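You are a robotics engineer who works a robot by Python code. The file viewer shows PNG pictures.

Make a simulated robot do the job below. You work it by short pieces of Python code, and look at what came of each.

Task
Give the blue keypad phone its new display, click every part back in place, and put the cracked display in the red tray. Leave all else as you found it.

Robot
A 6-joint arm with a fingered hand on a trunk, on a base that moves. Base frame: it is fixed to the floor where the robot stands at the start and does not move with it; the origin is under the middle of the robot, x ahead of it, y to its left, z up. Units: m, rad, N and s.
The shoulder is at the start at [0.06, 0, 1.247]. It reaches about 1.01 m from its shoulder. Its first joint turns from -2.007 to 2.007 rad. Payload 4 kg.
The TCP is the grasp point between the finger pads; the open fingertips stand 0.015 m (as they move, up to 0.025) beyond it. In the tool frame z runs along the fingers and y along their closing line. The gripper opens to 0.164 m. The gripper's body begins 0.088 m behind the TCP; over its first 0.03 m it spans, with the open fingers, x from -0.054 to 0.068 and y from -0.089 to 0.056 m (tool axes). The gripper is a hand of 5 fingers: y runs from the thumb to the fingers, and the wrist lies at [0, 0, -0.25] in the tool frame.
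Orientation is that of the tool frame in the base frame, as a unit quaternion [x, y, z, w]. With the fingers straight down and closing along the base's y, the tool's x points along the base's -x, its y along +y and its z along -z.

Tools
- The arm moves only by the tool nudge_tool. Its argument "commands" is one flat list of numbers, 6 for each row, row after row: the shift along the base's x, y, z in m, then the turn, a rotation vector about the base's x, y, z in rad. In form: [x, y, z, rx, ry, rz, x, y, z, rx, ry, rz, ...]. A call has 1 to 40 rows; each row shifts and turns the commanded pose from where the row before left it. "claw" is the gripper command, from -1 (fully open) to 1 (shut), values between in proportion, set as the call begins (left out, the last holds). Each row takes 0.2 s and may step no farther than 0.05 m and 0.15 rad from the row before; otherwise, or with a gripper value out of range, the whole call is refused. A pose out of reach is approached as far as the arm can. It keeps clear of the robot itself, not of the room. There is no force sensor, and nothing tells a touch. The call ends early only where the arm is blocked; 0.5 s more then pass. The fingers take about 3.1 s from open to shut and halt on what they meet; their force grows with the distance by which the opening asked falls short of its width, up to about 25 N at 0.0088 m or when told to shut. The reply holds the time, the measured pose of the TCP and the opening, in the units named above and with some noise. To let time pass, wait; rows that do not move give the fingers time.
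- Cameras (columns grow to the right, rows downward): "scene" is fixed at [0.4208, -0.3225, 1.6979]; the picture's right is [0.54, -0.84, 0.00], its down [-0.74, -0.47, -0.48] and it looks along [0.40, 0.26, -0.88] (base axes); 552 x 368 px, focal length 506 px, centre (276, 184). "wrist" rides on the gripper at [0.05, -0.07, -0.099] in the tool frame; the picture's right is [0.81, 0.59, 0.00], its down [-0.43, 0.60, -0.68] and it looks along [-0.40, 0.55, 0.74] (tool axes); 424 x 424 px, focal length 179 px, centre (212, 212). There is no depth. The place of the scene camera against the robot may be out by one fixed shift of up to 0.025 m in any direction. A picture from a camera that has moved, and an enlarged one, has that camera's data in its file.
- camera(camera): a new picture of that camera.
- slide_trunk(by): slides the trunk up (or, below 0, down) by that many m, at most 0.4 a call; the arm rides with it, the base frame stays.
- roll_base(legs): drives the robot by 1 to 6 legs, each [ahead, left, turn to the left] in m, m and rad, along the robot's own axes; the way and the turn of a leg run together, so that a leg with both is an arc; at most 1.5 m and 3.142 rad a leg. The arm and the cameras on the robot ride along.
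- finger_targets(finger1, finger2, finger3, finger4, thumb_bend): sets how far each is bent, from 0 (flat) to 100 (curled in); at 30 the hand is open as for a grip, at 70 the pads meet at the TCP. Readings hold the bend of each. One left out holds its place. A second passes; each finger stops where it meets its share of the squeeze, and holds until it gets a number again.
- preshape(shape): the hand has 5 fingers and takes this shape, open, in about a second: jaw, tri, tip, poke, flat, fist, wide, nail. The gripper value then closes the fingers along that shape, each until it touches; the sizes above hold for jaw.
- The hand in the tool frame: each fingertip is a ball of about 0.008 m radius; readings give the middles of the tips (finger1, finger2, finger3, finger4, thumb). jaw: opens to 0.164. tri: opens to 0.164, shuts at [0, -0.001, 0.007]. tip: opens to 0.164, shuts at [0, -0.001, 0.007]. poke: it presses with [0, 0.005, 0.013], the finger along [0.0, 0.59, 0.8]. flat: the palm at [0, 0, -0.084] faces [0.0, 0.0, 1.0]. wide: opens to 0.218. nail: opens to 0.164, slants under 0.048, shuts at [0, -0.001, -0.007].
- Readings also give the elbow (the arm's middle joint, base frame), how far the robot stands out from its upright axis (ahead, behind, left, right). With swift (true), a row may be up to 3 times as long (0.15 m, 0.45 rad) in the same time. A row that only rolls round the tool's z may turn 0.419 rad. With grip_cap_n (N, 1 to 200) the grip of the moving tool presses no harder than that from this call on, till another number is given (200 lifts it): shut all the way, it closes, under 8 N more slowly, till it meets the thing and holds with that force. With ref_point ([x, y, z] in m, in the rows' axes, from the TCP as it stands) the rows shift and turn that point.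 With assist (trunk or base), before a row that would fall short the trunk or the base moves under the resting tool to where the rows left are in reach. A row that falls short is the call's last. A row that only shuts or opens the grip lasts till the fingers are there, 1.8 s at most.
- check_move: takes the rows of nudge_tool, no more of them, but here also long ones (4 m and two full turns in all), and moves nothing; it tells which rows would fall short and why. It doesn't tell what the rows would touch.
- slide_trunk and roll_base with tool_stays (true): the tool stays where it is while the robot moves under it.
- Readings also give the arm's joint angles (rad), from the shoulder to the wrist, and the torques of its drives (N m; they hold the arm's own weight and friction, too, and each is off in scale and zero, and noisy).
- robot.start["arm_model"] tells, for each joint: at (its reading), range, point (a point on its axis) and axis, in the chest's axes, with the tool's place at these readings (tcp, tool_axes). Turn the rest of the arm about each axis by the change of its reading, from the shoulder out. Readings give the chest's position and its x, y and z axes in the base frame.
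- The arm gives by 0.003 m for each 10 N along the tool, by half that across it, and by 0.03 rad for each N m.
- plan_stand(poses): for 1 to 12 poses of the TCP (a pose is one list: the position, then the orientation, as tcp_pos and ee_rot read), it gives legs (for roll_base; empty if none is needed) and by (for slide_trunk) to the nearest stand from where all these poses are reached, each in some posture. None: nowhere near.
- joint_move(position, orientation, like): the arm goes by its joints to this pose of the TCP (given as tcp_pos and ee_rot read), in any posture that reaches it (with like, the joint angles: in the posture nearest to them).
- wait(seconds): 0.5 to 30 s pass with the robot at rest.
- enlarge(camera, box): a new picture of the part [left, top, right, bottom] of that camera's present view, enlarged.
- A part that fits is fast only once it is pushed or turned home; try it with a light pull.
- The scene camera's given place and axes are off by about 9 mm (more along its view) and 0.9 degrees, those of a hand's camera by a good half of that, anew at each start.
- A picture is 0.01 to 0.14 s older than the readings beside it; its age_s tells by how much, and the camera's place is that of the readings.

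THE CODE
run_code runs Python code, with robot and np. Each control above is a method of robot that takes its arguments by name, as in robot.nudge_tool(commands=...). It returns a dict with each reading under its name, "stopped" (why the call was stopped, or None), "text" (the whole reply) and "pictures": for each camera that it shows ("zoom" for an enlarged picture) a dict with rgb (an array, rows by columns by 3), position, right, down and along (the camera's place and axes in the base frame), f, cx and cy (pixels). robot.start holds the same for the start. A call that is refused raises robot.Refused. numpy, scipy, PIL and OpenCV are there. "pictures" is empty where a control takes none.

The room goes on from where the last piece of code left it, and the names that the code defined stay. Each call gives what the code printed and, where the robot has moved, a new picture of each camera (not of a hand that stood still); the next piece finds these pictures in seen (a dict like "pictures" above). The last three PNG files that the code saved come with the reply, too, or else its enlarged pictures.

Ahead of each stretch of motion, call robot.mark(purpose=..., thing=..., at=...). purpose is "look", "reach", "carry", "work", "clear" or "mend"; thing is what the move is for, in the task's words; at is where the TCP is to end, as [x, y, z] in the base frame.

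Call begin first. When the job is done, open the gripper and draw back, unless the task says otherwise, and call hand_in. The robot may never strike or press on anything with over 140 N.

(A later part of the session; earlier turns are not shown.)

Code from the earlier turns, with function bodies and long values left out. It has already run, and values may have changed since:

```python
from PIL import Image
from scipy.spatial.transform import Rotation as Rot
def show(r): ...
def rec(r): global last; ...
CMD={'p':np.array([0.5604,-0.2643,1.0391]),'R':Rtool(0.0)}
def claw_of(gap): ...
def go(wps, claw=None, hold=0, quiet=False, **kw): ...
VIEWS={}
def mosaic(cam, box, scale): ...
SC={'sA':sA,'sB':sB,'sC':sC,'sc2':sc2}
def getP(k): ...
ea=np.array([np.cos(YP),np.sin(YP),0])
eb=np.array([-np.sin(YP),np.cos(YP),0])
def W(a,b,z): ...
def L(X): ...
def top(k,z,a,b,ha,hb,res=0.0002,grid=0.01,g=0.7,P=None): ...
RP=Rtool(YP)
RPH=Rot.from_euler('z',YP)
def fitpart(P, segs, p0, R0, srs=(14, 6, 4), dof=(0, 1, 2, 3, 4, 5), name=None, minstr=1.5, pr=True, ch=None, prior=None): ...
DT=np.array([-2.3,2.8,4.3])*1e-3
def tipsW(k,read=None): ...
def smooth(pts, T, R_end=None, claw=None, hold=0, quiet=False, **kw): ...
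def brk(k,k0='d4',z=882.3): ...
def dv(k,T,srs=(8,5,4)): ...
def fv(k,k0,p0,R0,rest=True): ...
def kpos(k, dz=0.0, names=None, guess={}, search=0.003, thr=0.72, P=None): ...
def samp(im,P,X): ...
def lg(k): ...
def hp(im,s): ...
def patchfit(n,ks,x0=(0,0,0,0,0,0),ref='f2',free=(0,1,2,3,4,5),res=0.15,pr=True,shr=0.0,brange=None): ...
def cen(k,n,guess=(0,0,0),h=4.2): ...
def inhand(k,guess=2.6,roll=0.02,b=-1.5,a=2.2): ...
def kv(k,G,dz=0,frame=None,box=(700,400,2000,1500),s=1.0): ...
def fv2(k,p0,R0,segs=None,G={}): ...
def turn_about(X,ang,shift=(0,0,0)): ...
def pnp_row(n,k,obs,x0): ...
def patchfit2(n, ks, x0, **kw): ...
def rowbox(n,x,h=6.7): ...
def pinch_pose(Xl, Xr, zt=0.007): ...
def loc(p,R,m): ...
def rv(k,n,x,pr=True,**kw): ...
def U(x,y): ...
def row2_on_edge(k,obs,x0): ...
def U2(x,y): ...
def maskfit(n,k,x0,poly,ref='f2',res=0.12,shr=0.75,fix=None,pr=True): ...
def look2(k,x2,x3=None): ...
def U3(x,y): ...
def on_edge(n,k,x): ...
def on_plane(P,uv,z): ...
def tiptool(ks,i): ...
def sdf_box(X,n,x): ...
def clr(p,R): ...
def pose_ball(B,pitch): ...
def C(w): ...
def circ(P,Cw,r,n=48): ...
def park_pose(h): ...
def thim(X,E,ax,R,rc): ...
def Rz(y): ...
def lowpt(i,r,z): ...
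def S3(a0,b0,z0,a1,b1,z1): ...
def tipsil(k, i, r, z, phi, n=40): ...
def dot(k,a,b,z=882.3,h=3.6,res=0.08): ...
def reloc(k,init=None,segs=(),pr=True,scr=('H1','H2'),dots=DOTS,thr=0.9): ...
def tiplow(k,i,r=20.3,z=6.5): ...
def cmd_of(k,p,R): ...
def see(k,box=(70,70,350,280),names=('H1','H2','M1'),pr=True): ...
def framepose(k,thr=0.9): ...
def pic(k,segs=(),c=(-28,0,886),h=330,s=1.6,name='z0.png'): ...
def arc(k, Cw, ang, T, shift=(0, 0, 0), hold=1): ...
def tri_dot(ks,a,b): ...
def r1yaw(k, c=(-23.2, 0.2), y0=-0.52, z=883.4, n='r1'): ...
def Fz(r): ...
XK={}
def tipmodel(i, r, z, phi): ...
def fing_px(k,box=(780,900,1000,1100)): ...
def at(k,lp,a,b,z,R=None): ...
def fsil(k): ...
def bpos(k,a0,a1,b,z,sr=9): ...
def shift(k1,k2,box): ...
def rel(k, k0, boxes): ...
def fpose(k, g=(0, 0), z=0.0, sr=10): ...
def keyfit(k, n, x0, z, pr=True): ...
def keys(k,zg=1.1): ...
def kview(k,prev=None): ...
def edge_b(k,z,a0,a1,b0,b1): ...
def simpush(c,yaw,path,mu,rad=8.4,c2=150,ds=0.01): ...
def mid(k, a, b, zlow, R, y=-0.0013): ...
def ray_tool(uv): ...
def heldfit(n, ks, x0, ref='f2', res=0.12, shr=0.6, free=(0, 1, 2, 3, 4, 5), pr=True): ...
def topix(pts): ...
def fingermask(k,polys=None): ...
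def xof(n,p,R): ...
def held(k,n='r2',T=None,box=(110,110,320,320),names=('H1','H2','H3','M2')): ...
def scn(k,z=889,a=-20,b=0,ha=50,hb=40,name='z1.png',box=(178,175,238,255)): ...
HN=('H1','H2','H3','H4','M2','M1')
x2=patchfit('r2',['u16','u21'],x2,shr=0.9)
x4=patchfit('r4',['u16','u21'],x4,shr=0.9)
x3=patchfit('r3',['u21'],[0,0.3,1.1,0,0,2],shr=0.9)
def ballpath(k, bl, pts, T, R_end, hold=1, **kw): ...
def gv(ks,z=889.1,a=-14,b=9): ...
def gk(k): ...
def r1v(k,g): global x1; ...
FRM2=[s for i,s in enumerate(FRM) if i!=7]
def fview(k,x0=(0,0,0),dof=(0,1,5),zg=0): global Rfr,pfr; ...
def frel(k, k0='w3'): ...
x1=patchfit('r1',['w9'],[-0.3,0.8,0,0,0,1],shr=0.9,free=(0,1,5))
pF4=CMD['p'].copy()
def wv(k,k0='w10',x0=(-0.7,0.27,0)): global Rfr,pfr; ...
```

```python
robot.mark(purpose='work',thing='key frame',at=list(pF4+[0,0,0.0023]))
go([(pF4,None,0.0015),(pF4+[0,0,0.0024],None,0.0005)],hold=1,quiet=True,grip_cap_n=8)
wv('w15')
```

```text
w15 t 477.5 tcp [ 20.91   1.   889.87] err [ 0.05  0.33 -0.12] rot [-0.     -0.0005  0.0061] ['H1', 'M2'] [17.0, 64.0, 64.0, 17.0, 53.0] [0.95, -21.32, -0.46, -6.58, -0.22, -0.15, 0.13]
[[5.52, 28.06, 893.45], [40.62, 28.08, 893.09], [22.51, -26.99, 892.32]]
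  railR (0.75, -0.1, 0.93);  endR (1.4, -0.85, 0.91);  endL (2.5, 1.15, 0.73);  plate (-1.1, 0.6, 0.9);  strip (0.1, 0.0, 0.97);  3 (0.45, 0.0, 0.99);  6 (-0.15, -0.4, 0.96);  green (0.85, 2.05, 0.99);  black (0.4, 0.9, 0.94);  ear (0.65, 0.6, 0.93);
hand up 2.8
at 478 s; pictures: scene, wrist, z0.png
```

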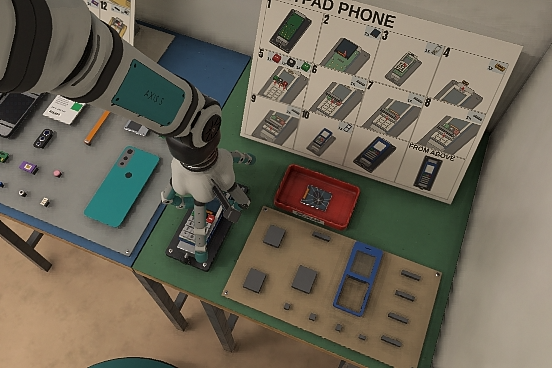

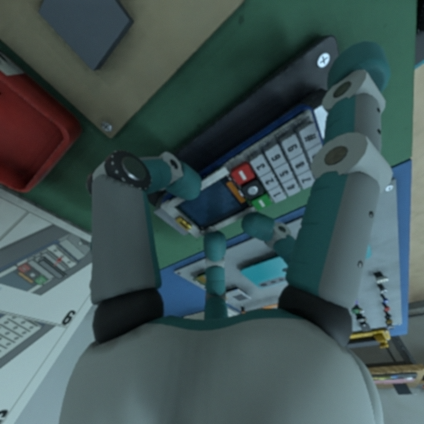

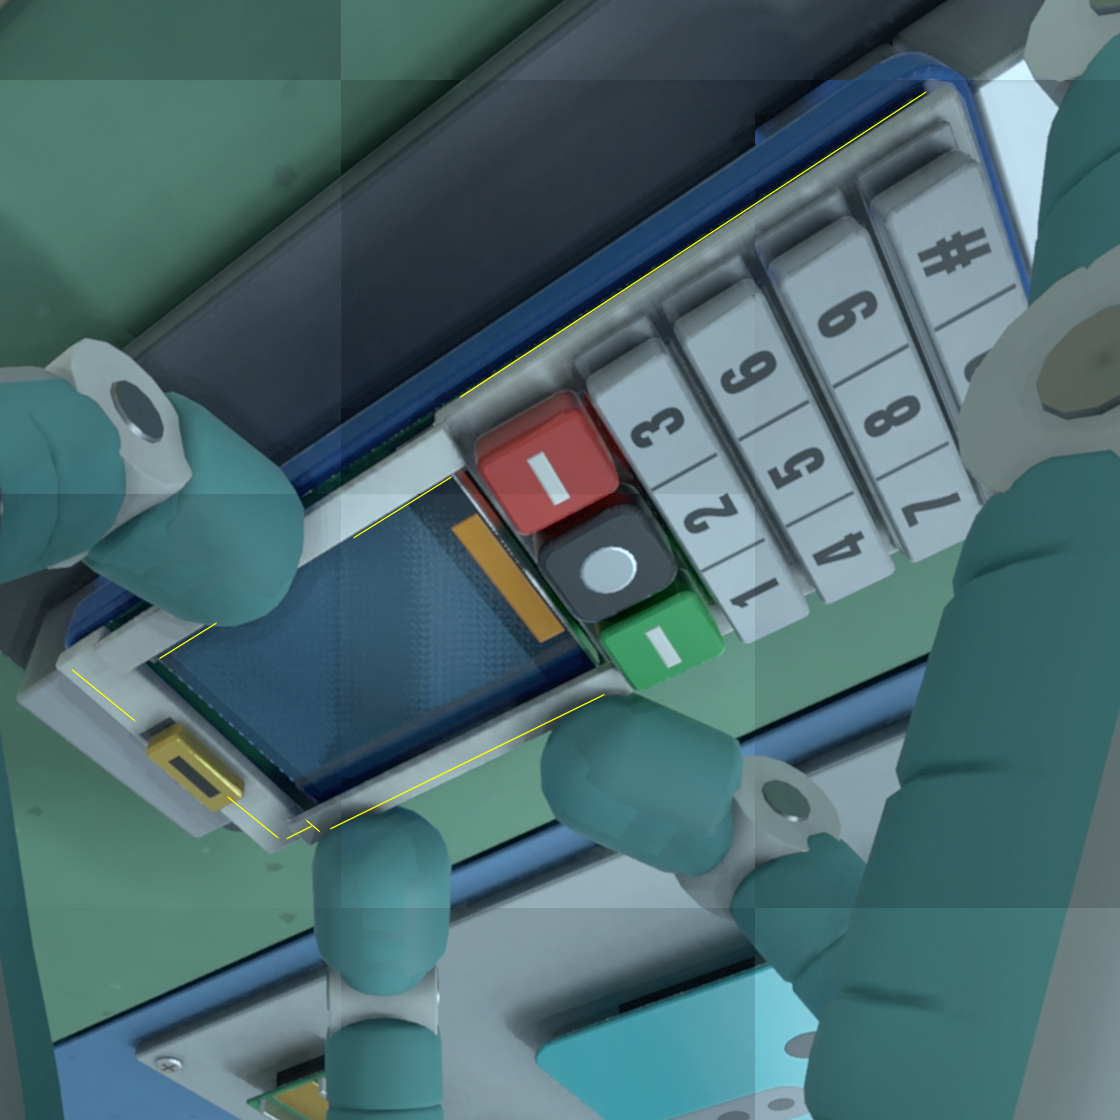

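```python
k='w15'
pfr,Rfr=fitpart(getP(k),FRM2,W(-0.7,-0.4,887.0),RPH*Rot.from_rotvec([0,0,-0.01]),dof=(0,1,2,3,4,5),name='z0.png',srs=(14,8,4)); print(L(pfr),np.round((RPH.inv()*Rfr).as_rotvec(),4))
for kk,dz in (('w10',0),('w11',2.9),('w12',0.1),('w14',0)):
    p_,R_=fitpart(getP(kk),FRM2,W(-0.7,0.27,885+dz),RPH*Rot.from_rotvec([0,0,0.007]),dof=(0,1,2,3,4,5),srs=(10,6,4),pr=False); print(kk,L(p_),np.round((RPH.inv()*R_).as_rotvec(),4))
SC['m16']=mosaic('scene',(178,165,250,255),6); Image.fromarray(top('m16',886,0,0,70,40,res=0.00013,grid=0.01)).save('z1.png')
```

```text
fit n 75 med 0.1 per seg [(0, 20, 0.0), (1, 7, -0.1), (2, 4, -0.1), (3, 5, -0.2), (4, 5, 0.0), (5, 4, -0.9), (6, 26, -0.0), (7, 4, 0.3)]
[ -0.54  -0.72 887.06] [ 0.0395 -0.0129 -0.0079]
w10 [ -1.23   0.38 884.66] [-0.0107 -0.0147  0.0002]
w11 [ -1.1    0.32 887.75] [-0.0033 -0.0193 -0.0005]
w12 [ -1.21   0.13 885.03] [-0.0111 -0.0132 -0.0022]
w14 [ -0.78   0.47 884.54] [-0.0076 -0.0057  0.0016]
at 478 s; pictures: z0.png, z1.png
```

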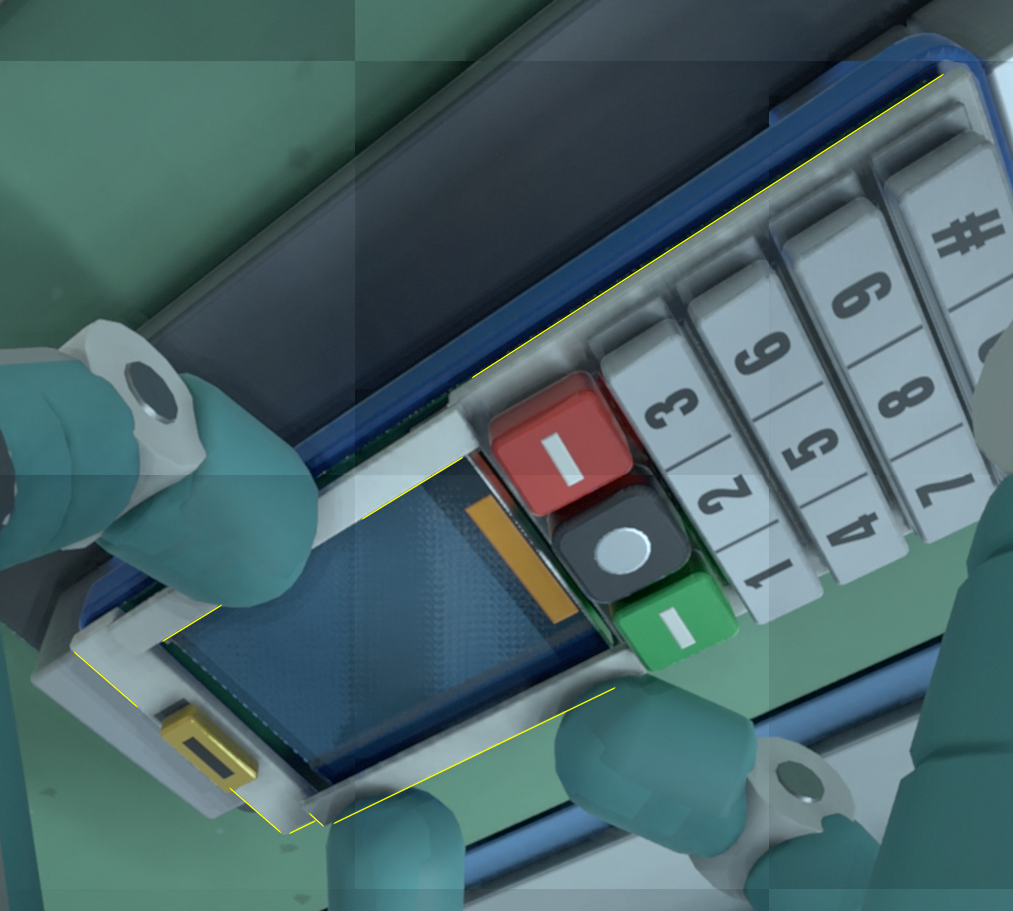

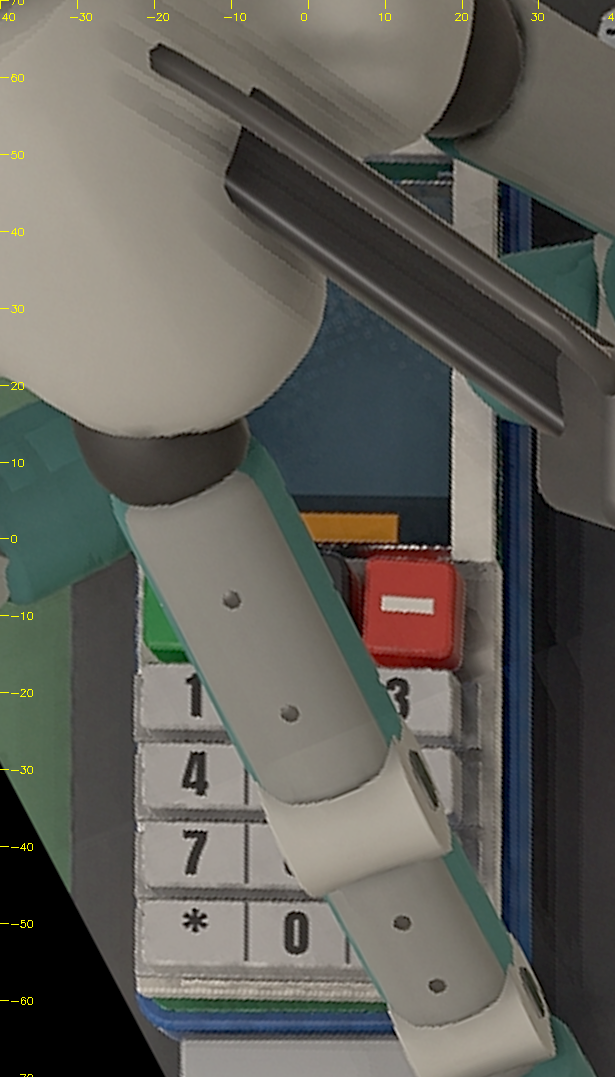

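```python
p0=CMD['p']; Rn=Rot.from_rotvec([0,0,0.006])*CMD['R']
d=-0.0004*ea+0.0010*eb
robot.mark(purpose='work',thing='key frame',at=list(pF4+d+[0,0,-0.001]))
go([(p0+d+[0,0,-0.0005],Rn,0.0005),(pF4+d+[0,0,-0.0008],None,0.0005)],hold=1,quiet=True)
wv('w16')
p_,R_=fitpart(getP('w16'),FRM2,W(-1,0.27,885.2),RPH,dof=(0,1,2,3,4,5),srs=(12,6,4),pr=False); print(L(p_),np.round((RPH.inv()*R_).as_rotvec(),4))
```

```text
w16 t 479.6 tcp [ 20.5    1.69 887.66] err [-0.38  0.94 -1.54] rot [ 0.0002 -0.0005  0.006 ] ['H1', 'M2'] [17.0, 64.0, 64.0, 17.0, 52.0] [0.46, -19.03, -0.74, -4.07, -0.05, 0.23, 0.09]
[[5.49, 28.73, 890.04], [39.79, 28.72, 890.48], [22.83, -26.17, 891.9]]
  railR (0.25, 0.0, 0.97);  endR (0.15, 0.15, 0.94);  endL (0.1, 0.25, 0.86);  plate (-1.65, -0.2, 0.95);  strip (0.2, 0.0, 0.99);  3 (0.4, 0.3, 1.0);  6 (-0.15, -0.05, 0.98);  green (0.15, 1.3, 0.99);  black (-0.25, 0.65, 0.99);  ear (-0.2, 0.45, 0.96);
hand up 0.59
[ -1.3    0.12 885.06] [-0.008  -0.0142  0.0045]
at 480 s; pictures: scene, wrist, z0.png
```

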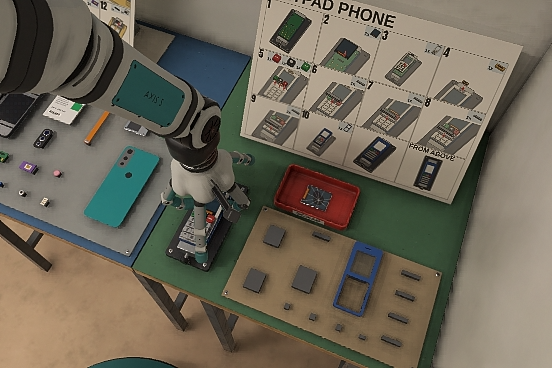

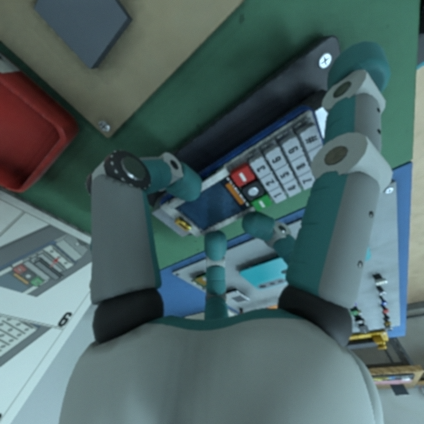

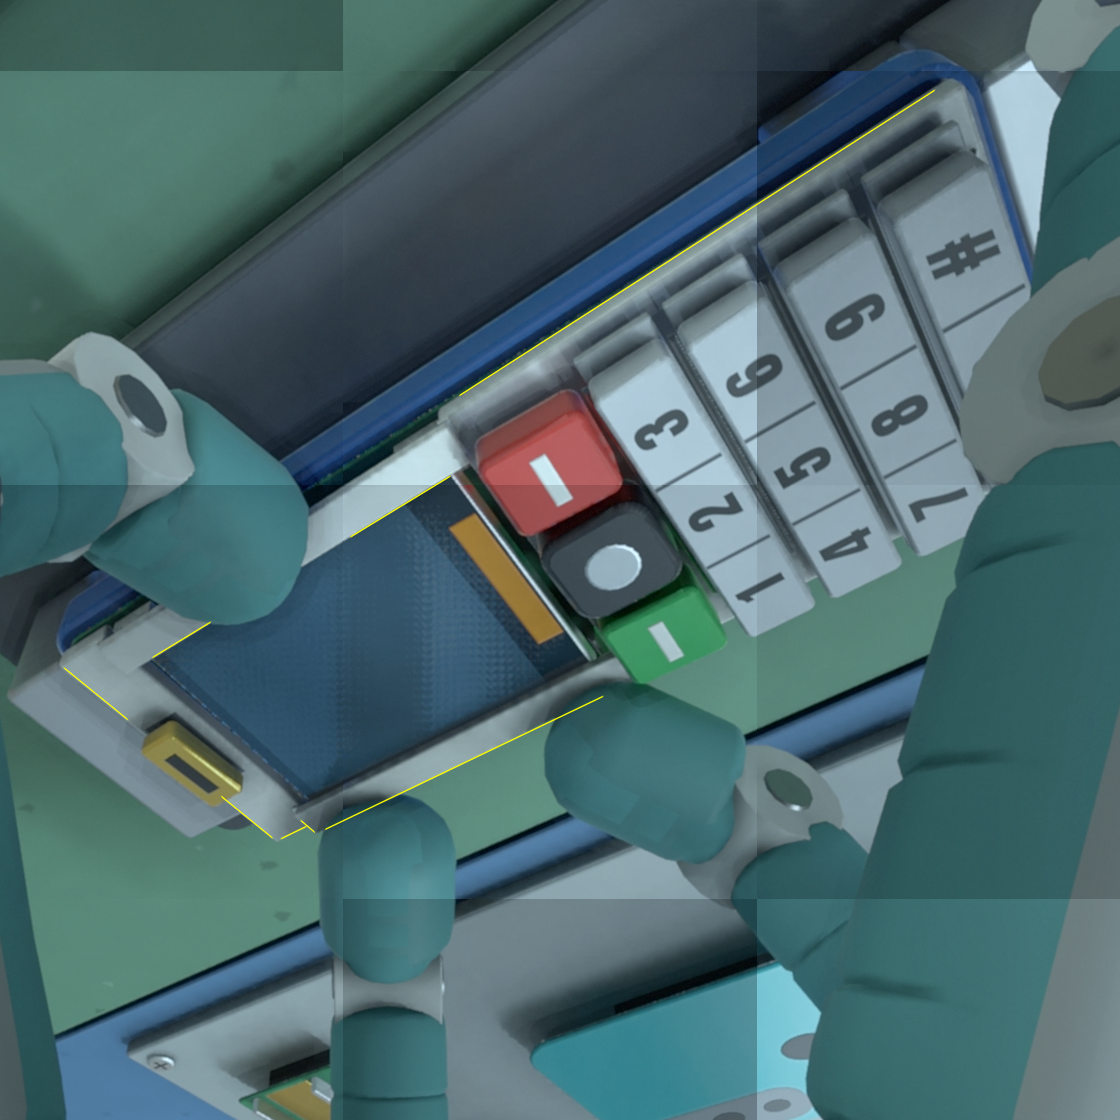

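```python
pF5=pF4+d
go([(pF5+[0,0,-0.0072],None,0.0008)],hold=2,quiet=True,grip_cap_n=15); print(last['joint torques'])
go([(pF5+[0,0,0.0002],None,0.0012)],hold=1,quiet=True,grip_cap_n=8)
wv('w17')
p_,R_=fitpart(getP('w17'),FRM2,W(-1,0.27,885.2),RPH,dof=(0,1,2,3,4,5),srs=(12,6,4),pr=False); print(L(p_),np.round((RPH.inv()*R_).as_rotvec(),4))
```

```text
[-0.12, -14.04, -0.47, -3.39, -0.19, -0.62, 0.17]
w17 t 483.4 tcp [ 20.53   1.39 887.12] err [ 0.08 -0.11 -0.51] rot [-0.     -0.0005  0.0045] ['H1', 'M2'] [17.0, 64.0, 64.0, 17.0, 52.0] [-0.27, -22.07, -0.97, -5.3, -0.03, -0.12, 0.17]
[[3.93, 28.88, 892.03], [40.62, 29.33, 891.43], [23.19, -26.69, 890.69]]
  railR (0.3, 0.05, 0.97);  endR (0.25, 0.2, 0.95);  endL (0.3, 0.4, 0.95);  plate (-1.8, -0.2, 0.95);  strip (0.2, 0.0, 1.0);  3 (0.4, 0.3, 1.0);  6 (-0.15, -0.05, 0.96);  green (0.15, 1.35, 0.99);  black (-0.25, 0.7, 0.99);  ear (-0.2, 0.5, 0.96);
hand up 0.05
[ -1.13   0.17 885.02] [-0.0064 -0.0134  0.0057]
at 483 s; pictures: scene, wrist, z0.png
```

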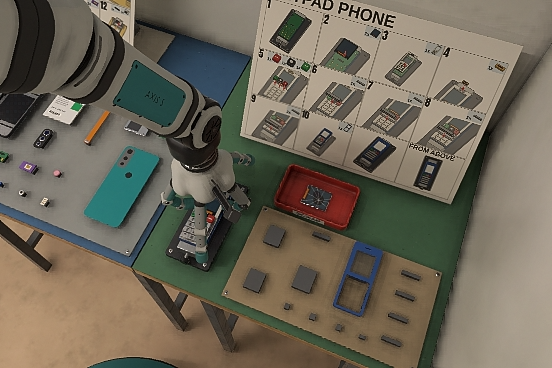

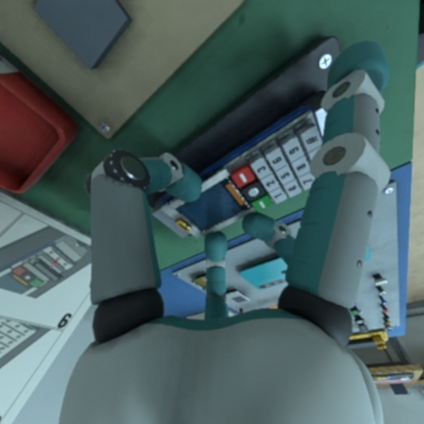

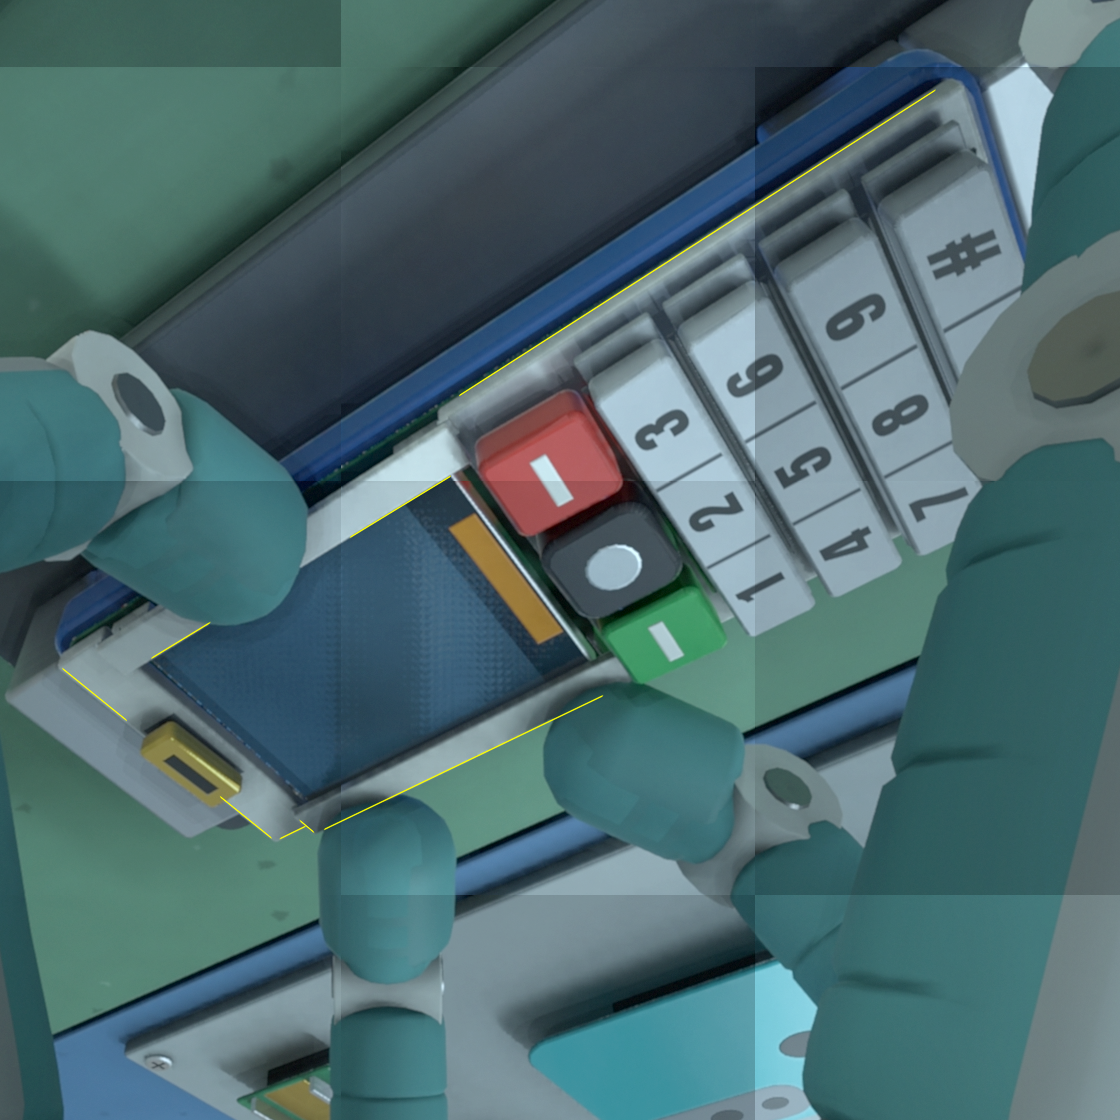

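```python
p0=CMD['p']
go([(p0-0.0019*eb,None,0.0005)],hold=1,quiet=True)
wv('w18','w17')
```

```text
w18 t 484.5 tcp [ 20.4    1.01 887.16] err [-0.05  0.01 -0.51] rot [-0.     -0.0005  0.0051] ['H1', 'M2'] [19.0, 64.0, 64.0, 18.0, 52.0] [1.13, -21.49, -0.75, -4.81, -0.48, 0.13, 0.18]
[[3.77, 28.5, 892.02], [40.46, 28.97, 891.5], [22.66, -26.56, 889.64]]
  railR (-0.15, -0.05, 0.98);  endR (-0.25, -0.05, 0.96);  endL (-0.1, -0.1, 0.99);  plate (-0.15, 0.05, 0.98);  strip (-0.1, 0.0, 0.99);  3 (-0.1, 0.0, 1.0);  6 (-0.05, 0.0, 0.99);  green (-0.1, 0.0, 1.0);  black (-0.1, 0.0, 1.0);  ear (-0.1, 0.0, 1.0);
hand up 0.09
at 485 s; pictures: scene, wrist, z0.png
```

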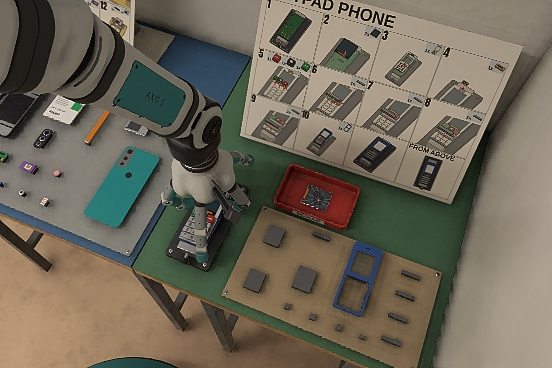

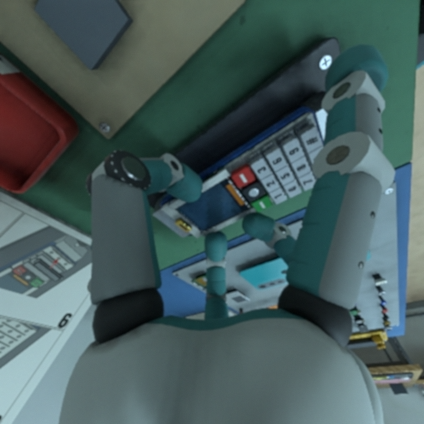

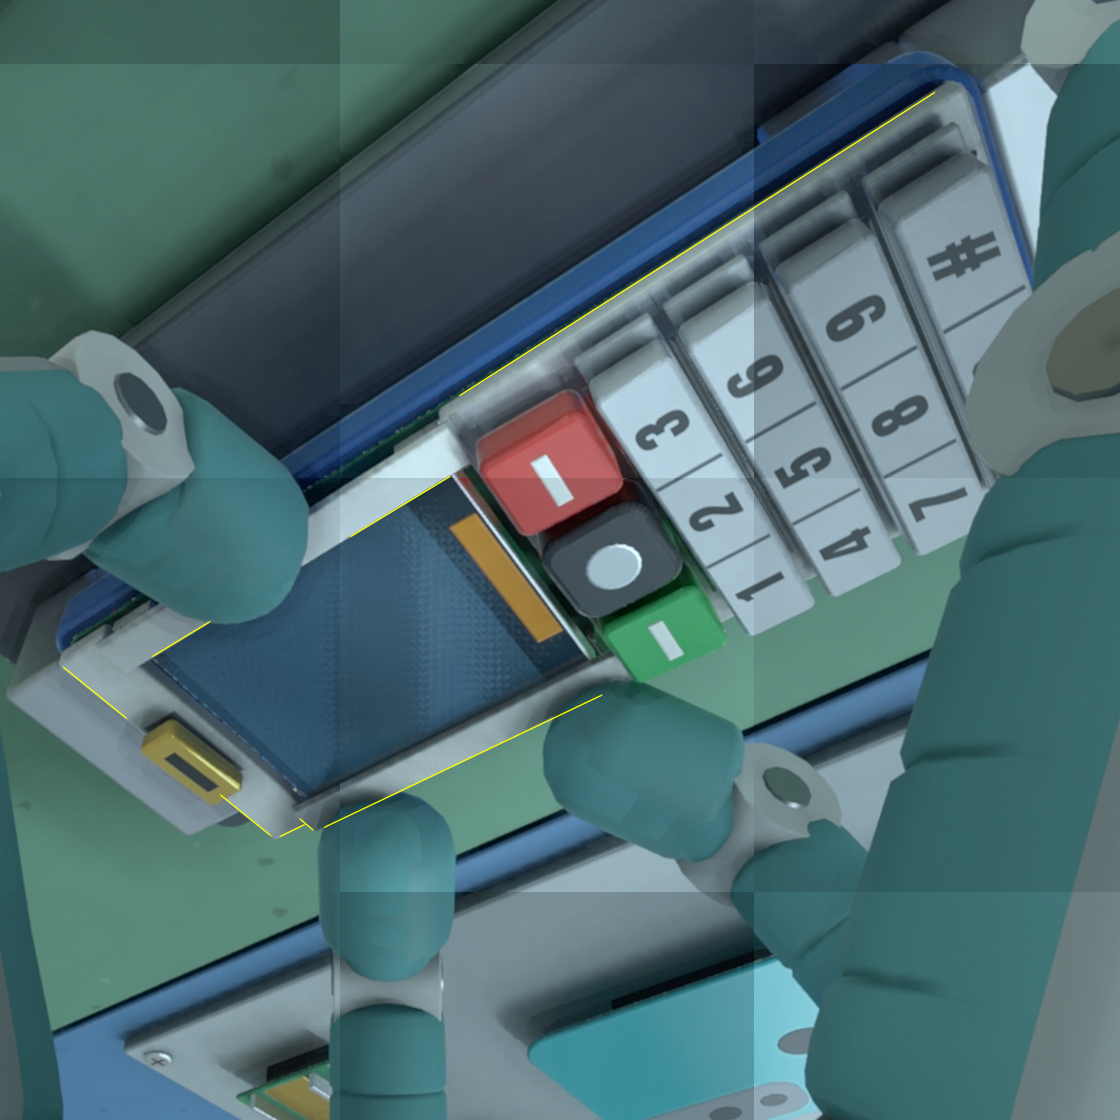

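```python
go([(p0-0.0029*eb,None,0.0005)],hold=1,quiet=True)
wv('w19','w17')
```

```text
w19 t 485.2 tcp [ 20.46   0.31 887.08] err [ 0.1   0.36 -0.89] rot [ 0.     -0.0006  0.0052] ['H1', 'M2'] [19.0, 63.0, 63.0, 18.0, 53.0] [3.09, -21.33, -0.71, -5.88, -0.66, 0.11, 0.11]
[[4.2, 29.2, 891.05], [40.1, 29.76, 891.13], [22.72, -27.26, 889.57]]
  railR (-0.05, 0.0, 0.99);  endR (-0.05, -0.05, 0.95);  endL (-0.1, -0.15, 0.97);  plate (-0.05, 0.05, 0.99);  strip (-0.05, 0.0, 0.99);  3 (-0.05, 0.0, 1.0);  6 (0.0, 0.0, 0.98);  green (-0.05, -0.05, 1.0);  black (-0.05, 0.0, 0.99);  ear (-0.1, -0.05, 1.0);
hand up 0.01
at 485 s; pictures: scene, wrist, z0.png
```

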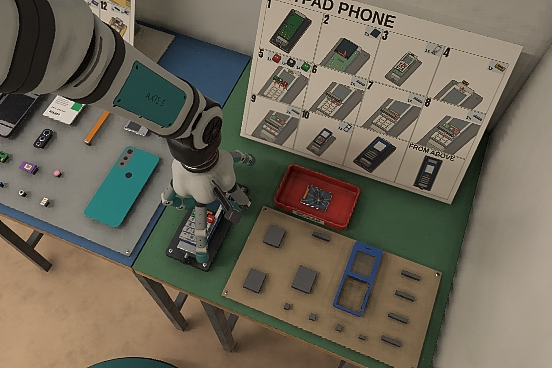

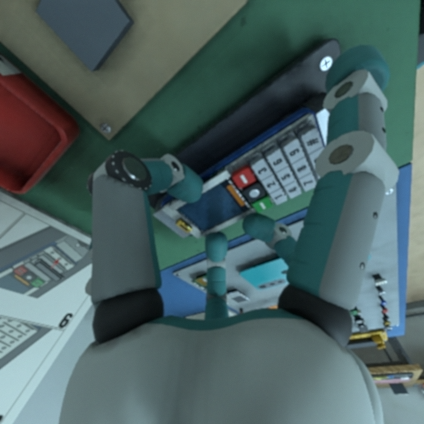

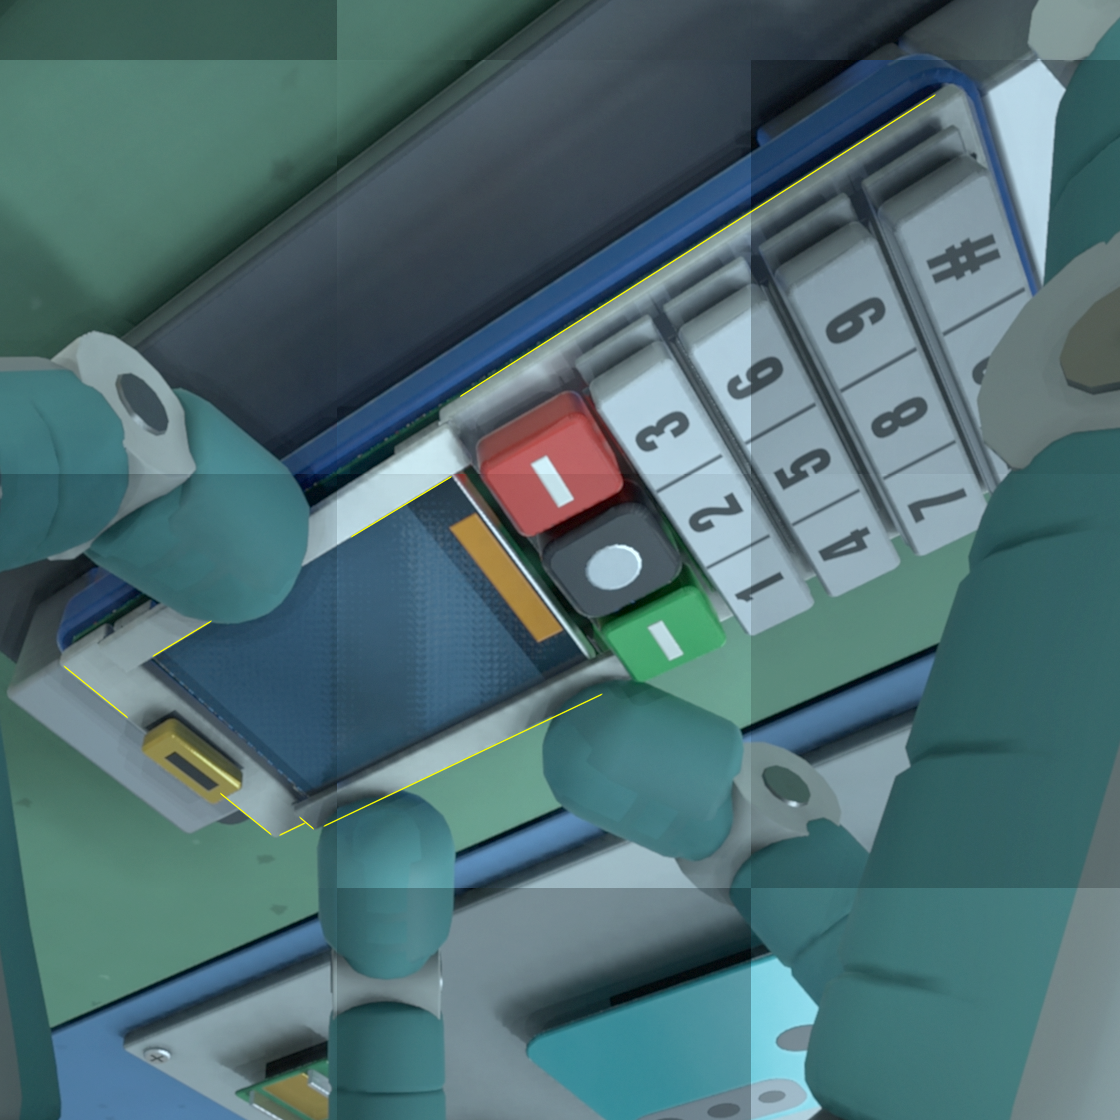

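```python
robot.mark(purpose='clear',thing='key frame',at=list(p0+[0,0,0.04]))
go([(p0-0.0004*eb+[0,0,-0.0004],None,0.001)],quiet=True)
go([],claw=claw_of(0.054),hold=3,quiet=True)
smooth([CMD['p']+[0,0,0.012],CMD['p']+0.015*ea-0.004*eb+[0,0,0.04]],1.6,R_end=RP,quiet=True,grip_cap_n=200)
r=rec(robot.preshape(shape='poke')); show(r)
see('p1',box=(40,30,380,320),names=HN); print(tipsW('p1'))
Image.fromarray(top('p1',890.1,0,0,70,35,res=0.00012,grid=0.01)).save('z0.png')
```

```text
t 491.6 tcp [0.7126, 0.0033, 0.9259] rot [-0.092, 0.996, -0.002, -0.002] gap 0.0 stopped None
 tips [[0.0248, -0.0082, -0.0303], [0.0159, 0.0206, -0.0304], [-0.0153, 0.0208, -0.0299], [-0.0227, -0.0075, -0.0302], [0.0003, 0.0028, 0.0049]] bend [75.0, 76.0, 76.0, 76.0, 84.0]
 q [-0.005, 0.663, 0.0, 1.922, -0.005, 0.559, -1.745] tau [0.28, -20.97, -0.81, -6.38, -0.17, 0.03, 0.18] chest [0.1592, 0.001, 1.2463] base [0.1594, 0.001, 0.001]
p1 t 491.6 tcp [ 34.8   -2.27 926.95] err [0.43 0.27 0.81] rot [0.0007 0.0002 0.0044] ['H1', 'H3', 'M2'] [75.0, 76.0, 76.0, 76.0, 84.0] [0.28, -20.97, -0.81, -6.38, -0.17, 0.03, 0.18]
[[ 12.43  -7.63 953.07]
 [ 21.27  21.18 953.04]
 [ 52.47  21.44 952.4 ]
 [ 59.92  -6.84 952.75]
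 [ 36.74   3.31 917.72]]
at 492 s; pictures: scene, wrist, z0.png
```

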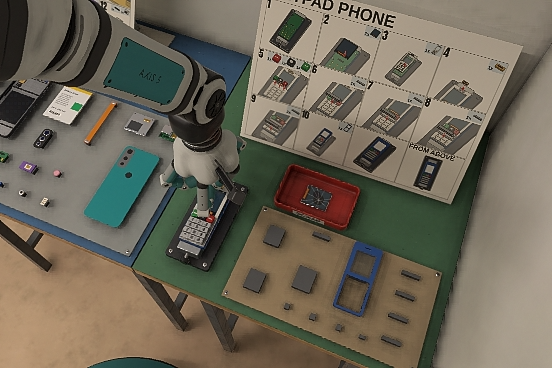

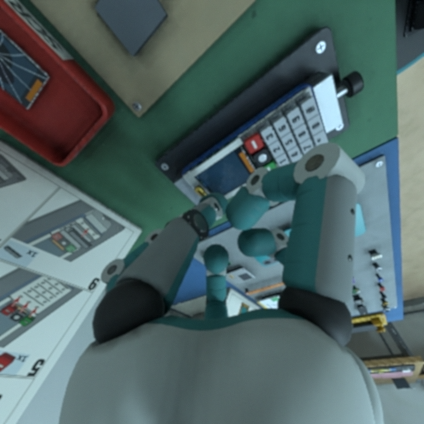

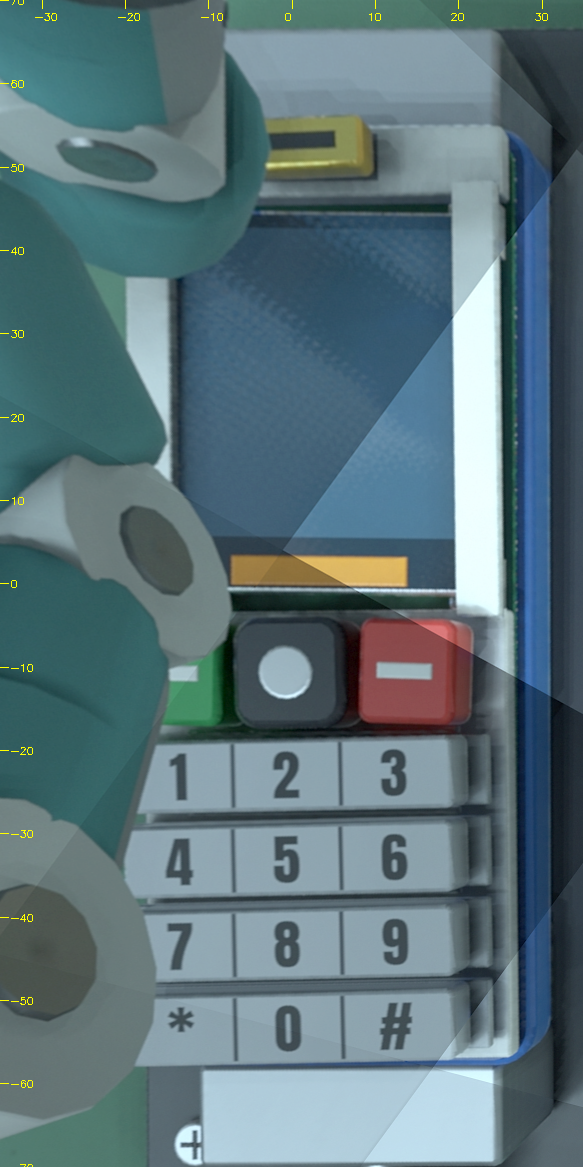

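```python
k='p1'; blP=DT+np.array([0.0002,0.003,0.005])
for n,x in (('r1',x1),('r2',x2),('r3',x3),('r4',x4)): globals()['x'+n[1]]=patchfit(n,[k,'w17'],[0,0,1.1,0,0,0],shr=0.9,brange=(-19.3,10))
XK['red'][5]=0; XK['black'][5]=0; keyfit(k,'red',XK['red'],1.1); keyfit(k,'black',XK['black'],1.15)
pA=at(k,blP,54.9,0,899.5)
robot.mark(purpose='work',thing='earpiece',at=list(at(k,blP,54.9,0,895)))
smooth([pA+[0,0,0.007]-0.002*ea,pA],1.6,hold=1,quiet=True)
see('p2',box=(60,0,380,300),names=HN); print(tipsW('p2')[4],VIEWS['p2']['read']['fingertips'][4])
pic('p2',c=(54,0,890),h=300,s=1.6)
SC['m17']=mosaic('scene',(185,165,255,235),6); Image.fromarray(top('m17',887,45,0,35,35,res=0.0001,grid=0.01)).save('z1.png')
```

```text
r1 ['p1', 'w17'] [-0.33  0.77  0.86  0.35 -0.06  2.29] rms 0.16
r2 ['p1', 'w17'] [-0.39  0.71  0.84  0.34  0.16  2.56] rms 0.16
r3 ['p1', 'w17'] [-0.43  0.64  0.79  0.53 -0.15  2.24] rms 0.11
r4 ['p1', 'w17'] [-0.45  0.56  0.67  0.55 -0.32  2.07] rms 0.62
  red [-0.18  0.52  1.1  -3.01]
  black [-0.39  0.56  1.15  2.  ]
p2 t 493.5 tcp [ 53.26  -6.64 909.27] err [0.59 0.79 0.24] rot [ 0.0001 -0.0007  0.0019] ['H1', 'H3'] [75.0, 75.0, 76.0, 75.0, 82.0] [0.09, -22.62, -0.45, -5.95, -0.12, -0.04, 0.16]
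[ 55.82  -4.48 897.55] [-0.0003, -0.0006, 0.0074]
at 494 s; pictures: scene, wrist, z0.png, z1.png
```

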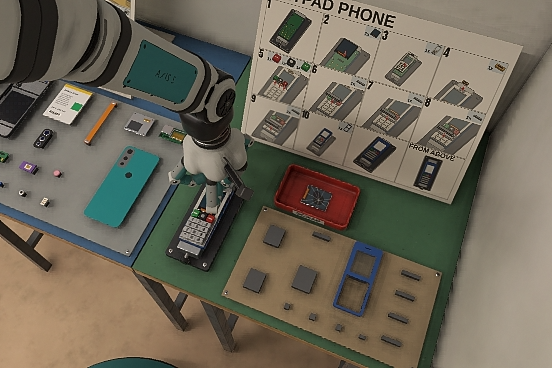

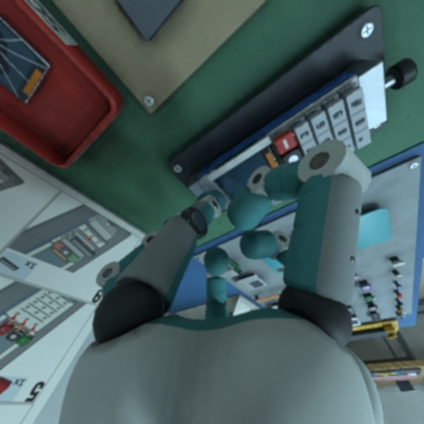

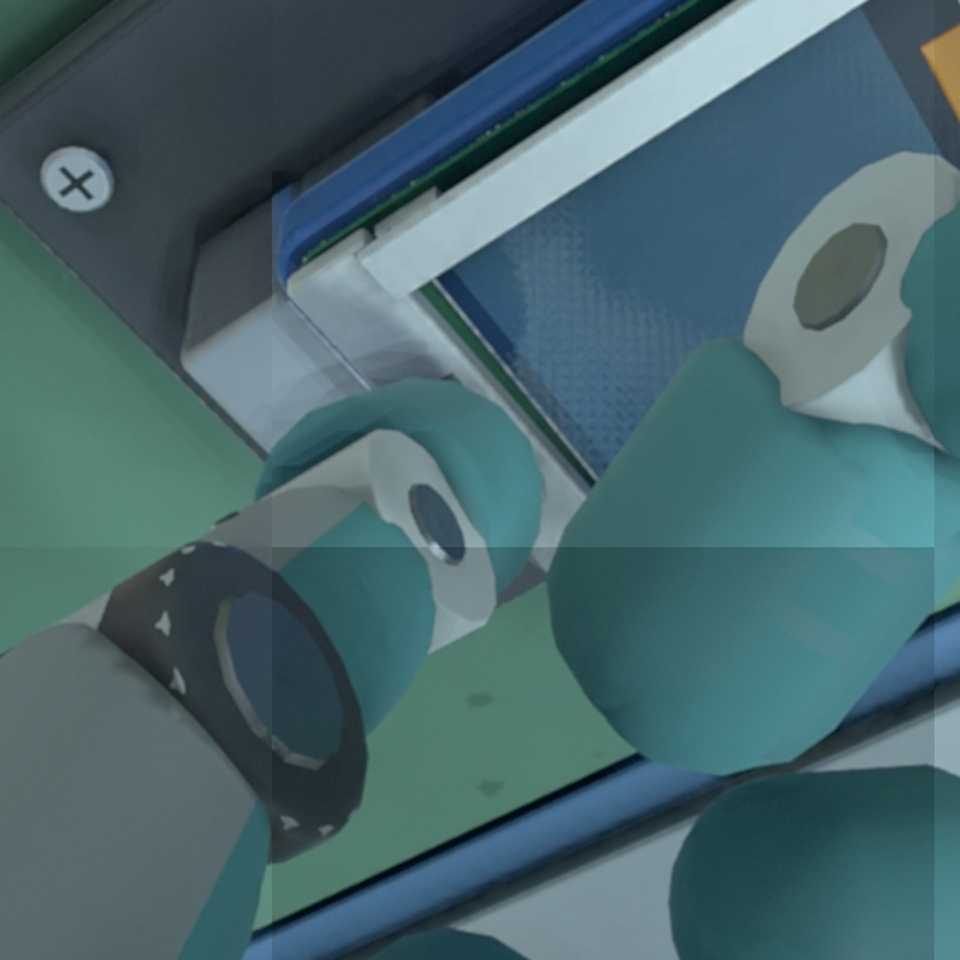

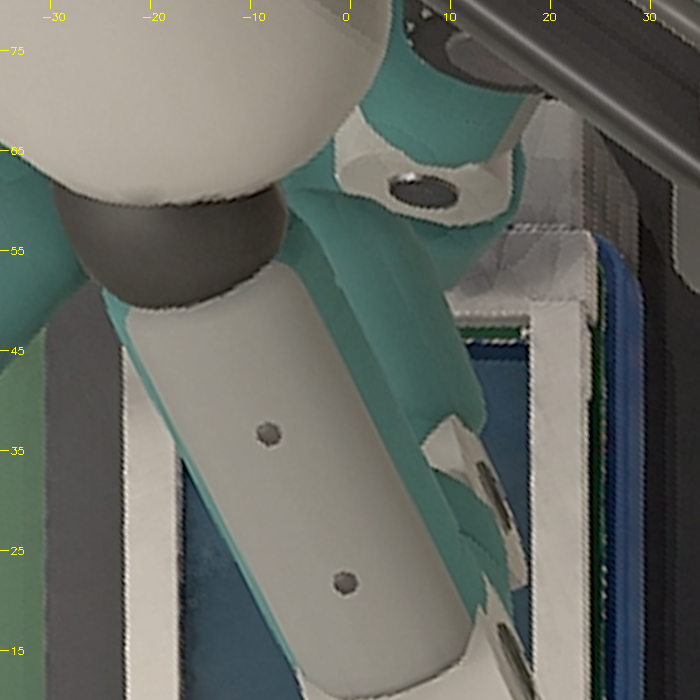

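```python
k='p2'; blP=DT+np.array([-0.0002,-0.0006,0.0073])
pE0=at(k,blP,54.7,-0.3,896)
smooth([pE0+[0,0,0.002]-0.001*eb,pE0+[0,0,0.0012]],0.8,quiet=True)
r=go([(pE0+[0,0,-0.0045],None,0.0009)],hold=1,quiet=True)
see('p3',box=(60,0,380,300),names=HN); print(tipsW('p3')[4],VIEWS['p3']['read']['fingertips'][4])
pic('p3',c=(54,0,890),h=300,s=1.6)
```

```text
p3 t 496.4 tcp [ 52.67  -2.81 905.59] err [ 0.27  0.99 -0.23] rot [0.001  0.001  0.0047] ['H1', 'H3', 'M2'] [75.0, 75.0, 76.0, 75.0, 85.0] [-1.51, -18.43, -0.52, -4.72, 0.31, -0.03, 0.16]
[ 55.21   0.65 895.06] [-0.0003, 0.0007, 0.0062]
at 496 s; pictures: scene, wrist, z0.png
```

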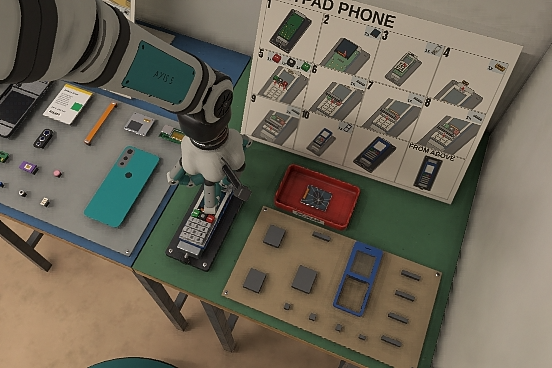

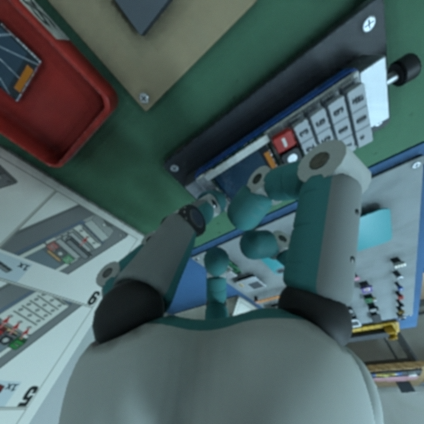

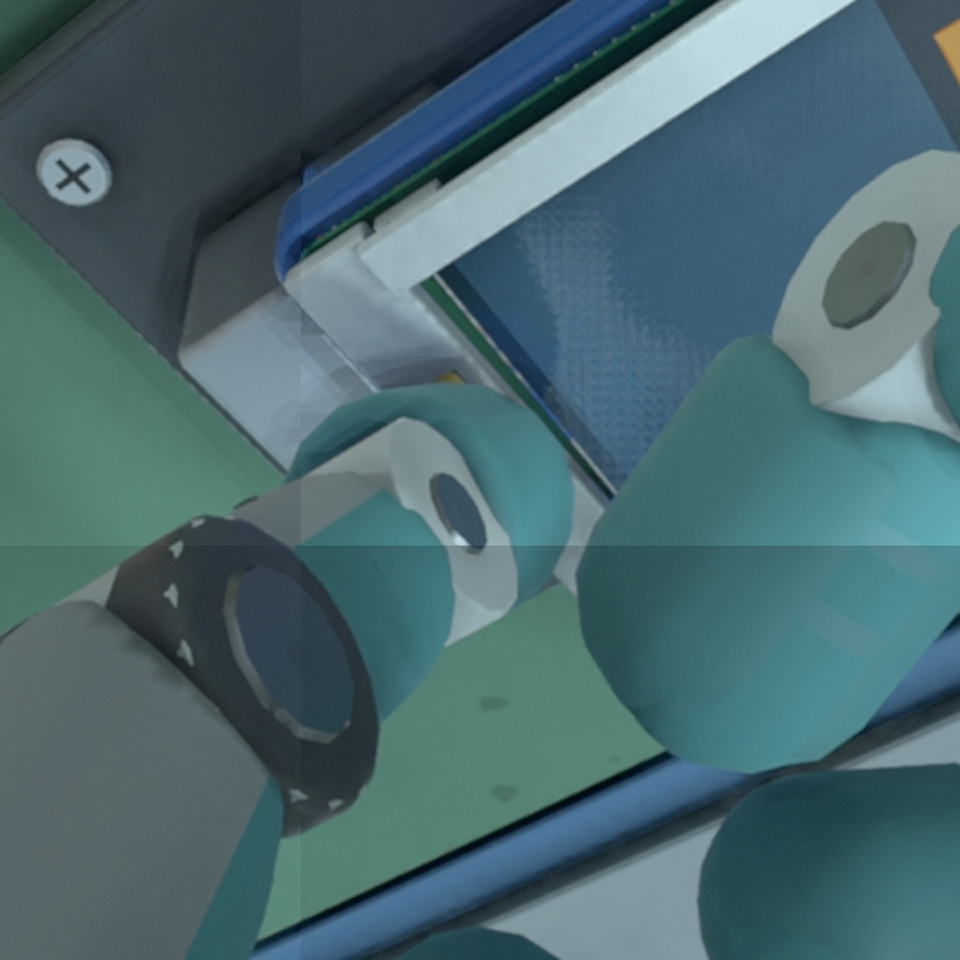

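```python
robot.mark(purpose='work',thing='red key',at=list(at('p2',blP,-10.3,-13.8,898)))
go([(pE0+[0,0,0.001]-0.0005*eb,None,0.002)],quiet=True)
pA=at('p2',blP,-10.3,-14.3,902.5)
smooth([pE0+[0,0,0.008]-0.004*ea,0.5*(pE0+pA)*[1,1,0]+[0,0,pA[2]+0.005],pA+[0,0,0.003]+0.003*ea,pA],2.2,hold=1,quiet=True)
see('p4',box=(60,50,380,300),names=HN); print(tipsW('p4')[4],VIEWS['p4']['read']['fingertips'][4])
pic('p4',c=(-10,-10,890),h=420,s=1.2)
SC['m18']=mosaic('scene',(178,165,255,255),6); Image.fromarray(top('m18',887,0,0,70,35,res=0.00013,grid=0.01)).save('z1.png')
```

```text
p4 t 500.0 tcp [-13.04 -16.57 912.98] err [-0.15 -0.37 -0.41] rot [ 0.0006 -0.0013  0.0029] ['H1', 'H3', 'M2'] [75.0, 75.0, 76.0, 75.0, 84.0] [-0.2, -19.26, -0.3, -5.54, -0.23, 0.07, 0.14]
[-11.38 -13.31 900.87] [0.0006, 0.0005, 0.0078]
at 500 s; pictures: scene, wrist, z0.png, z1.png
```

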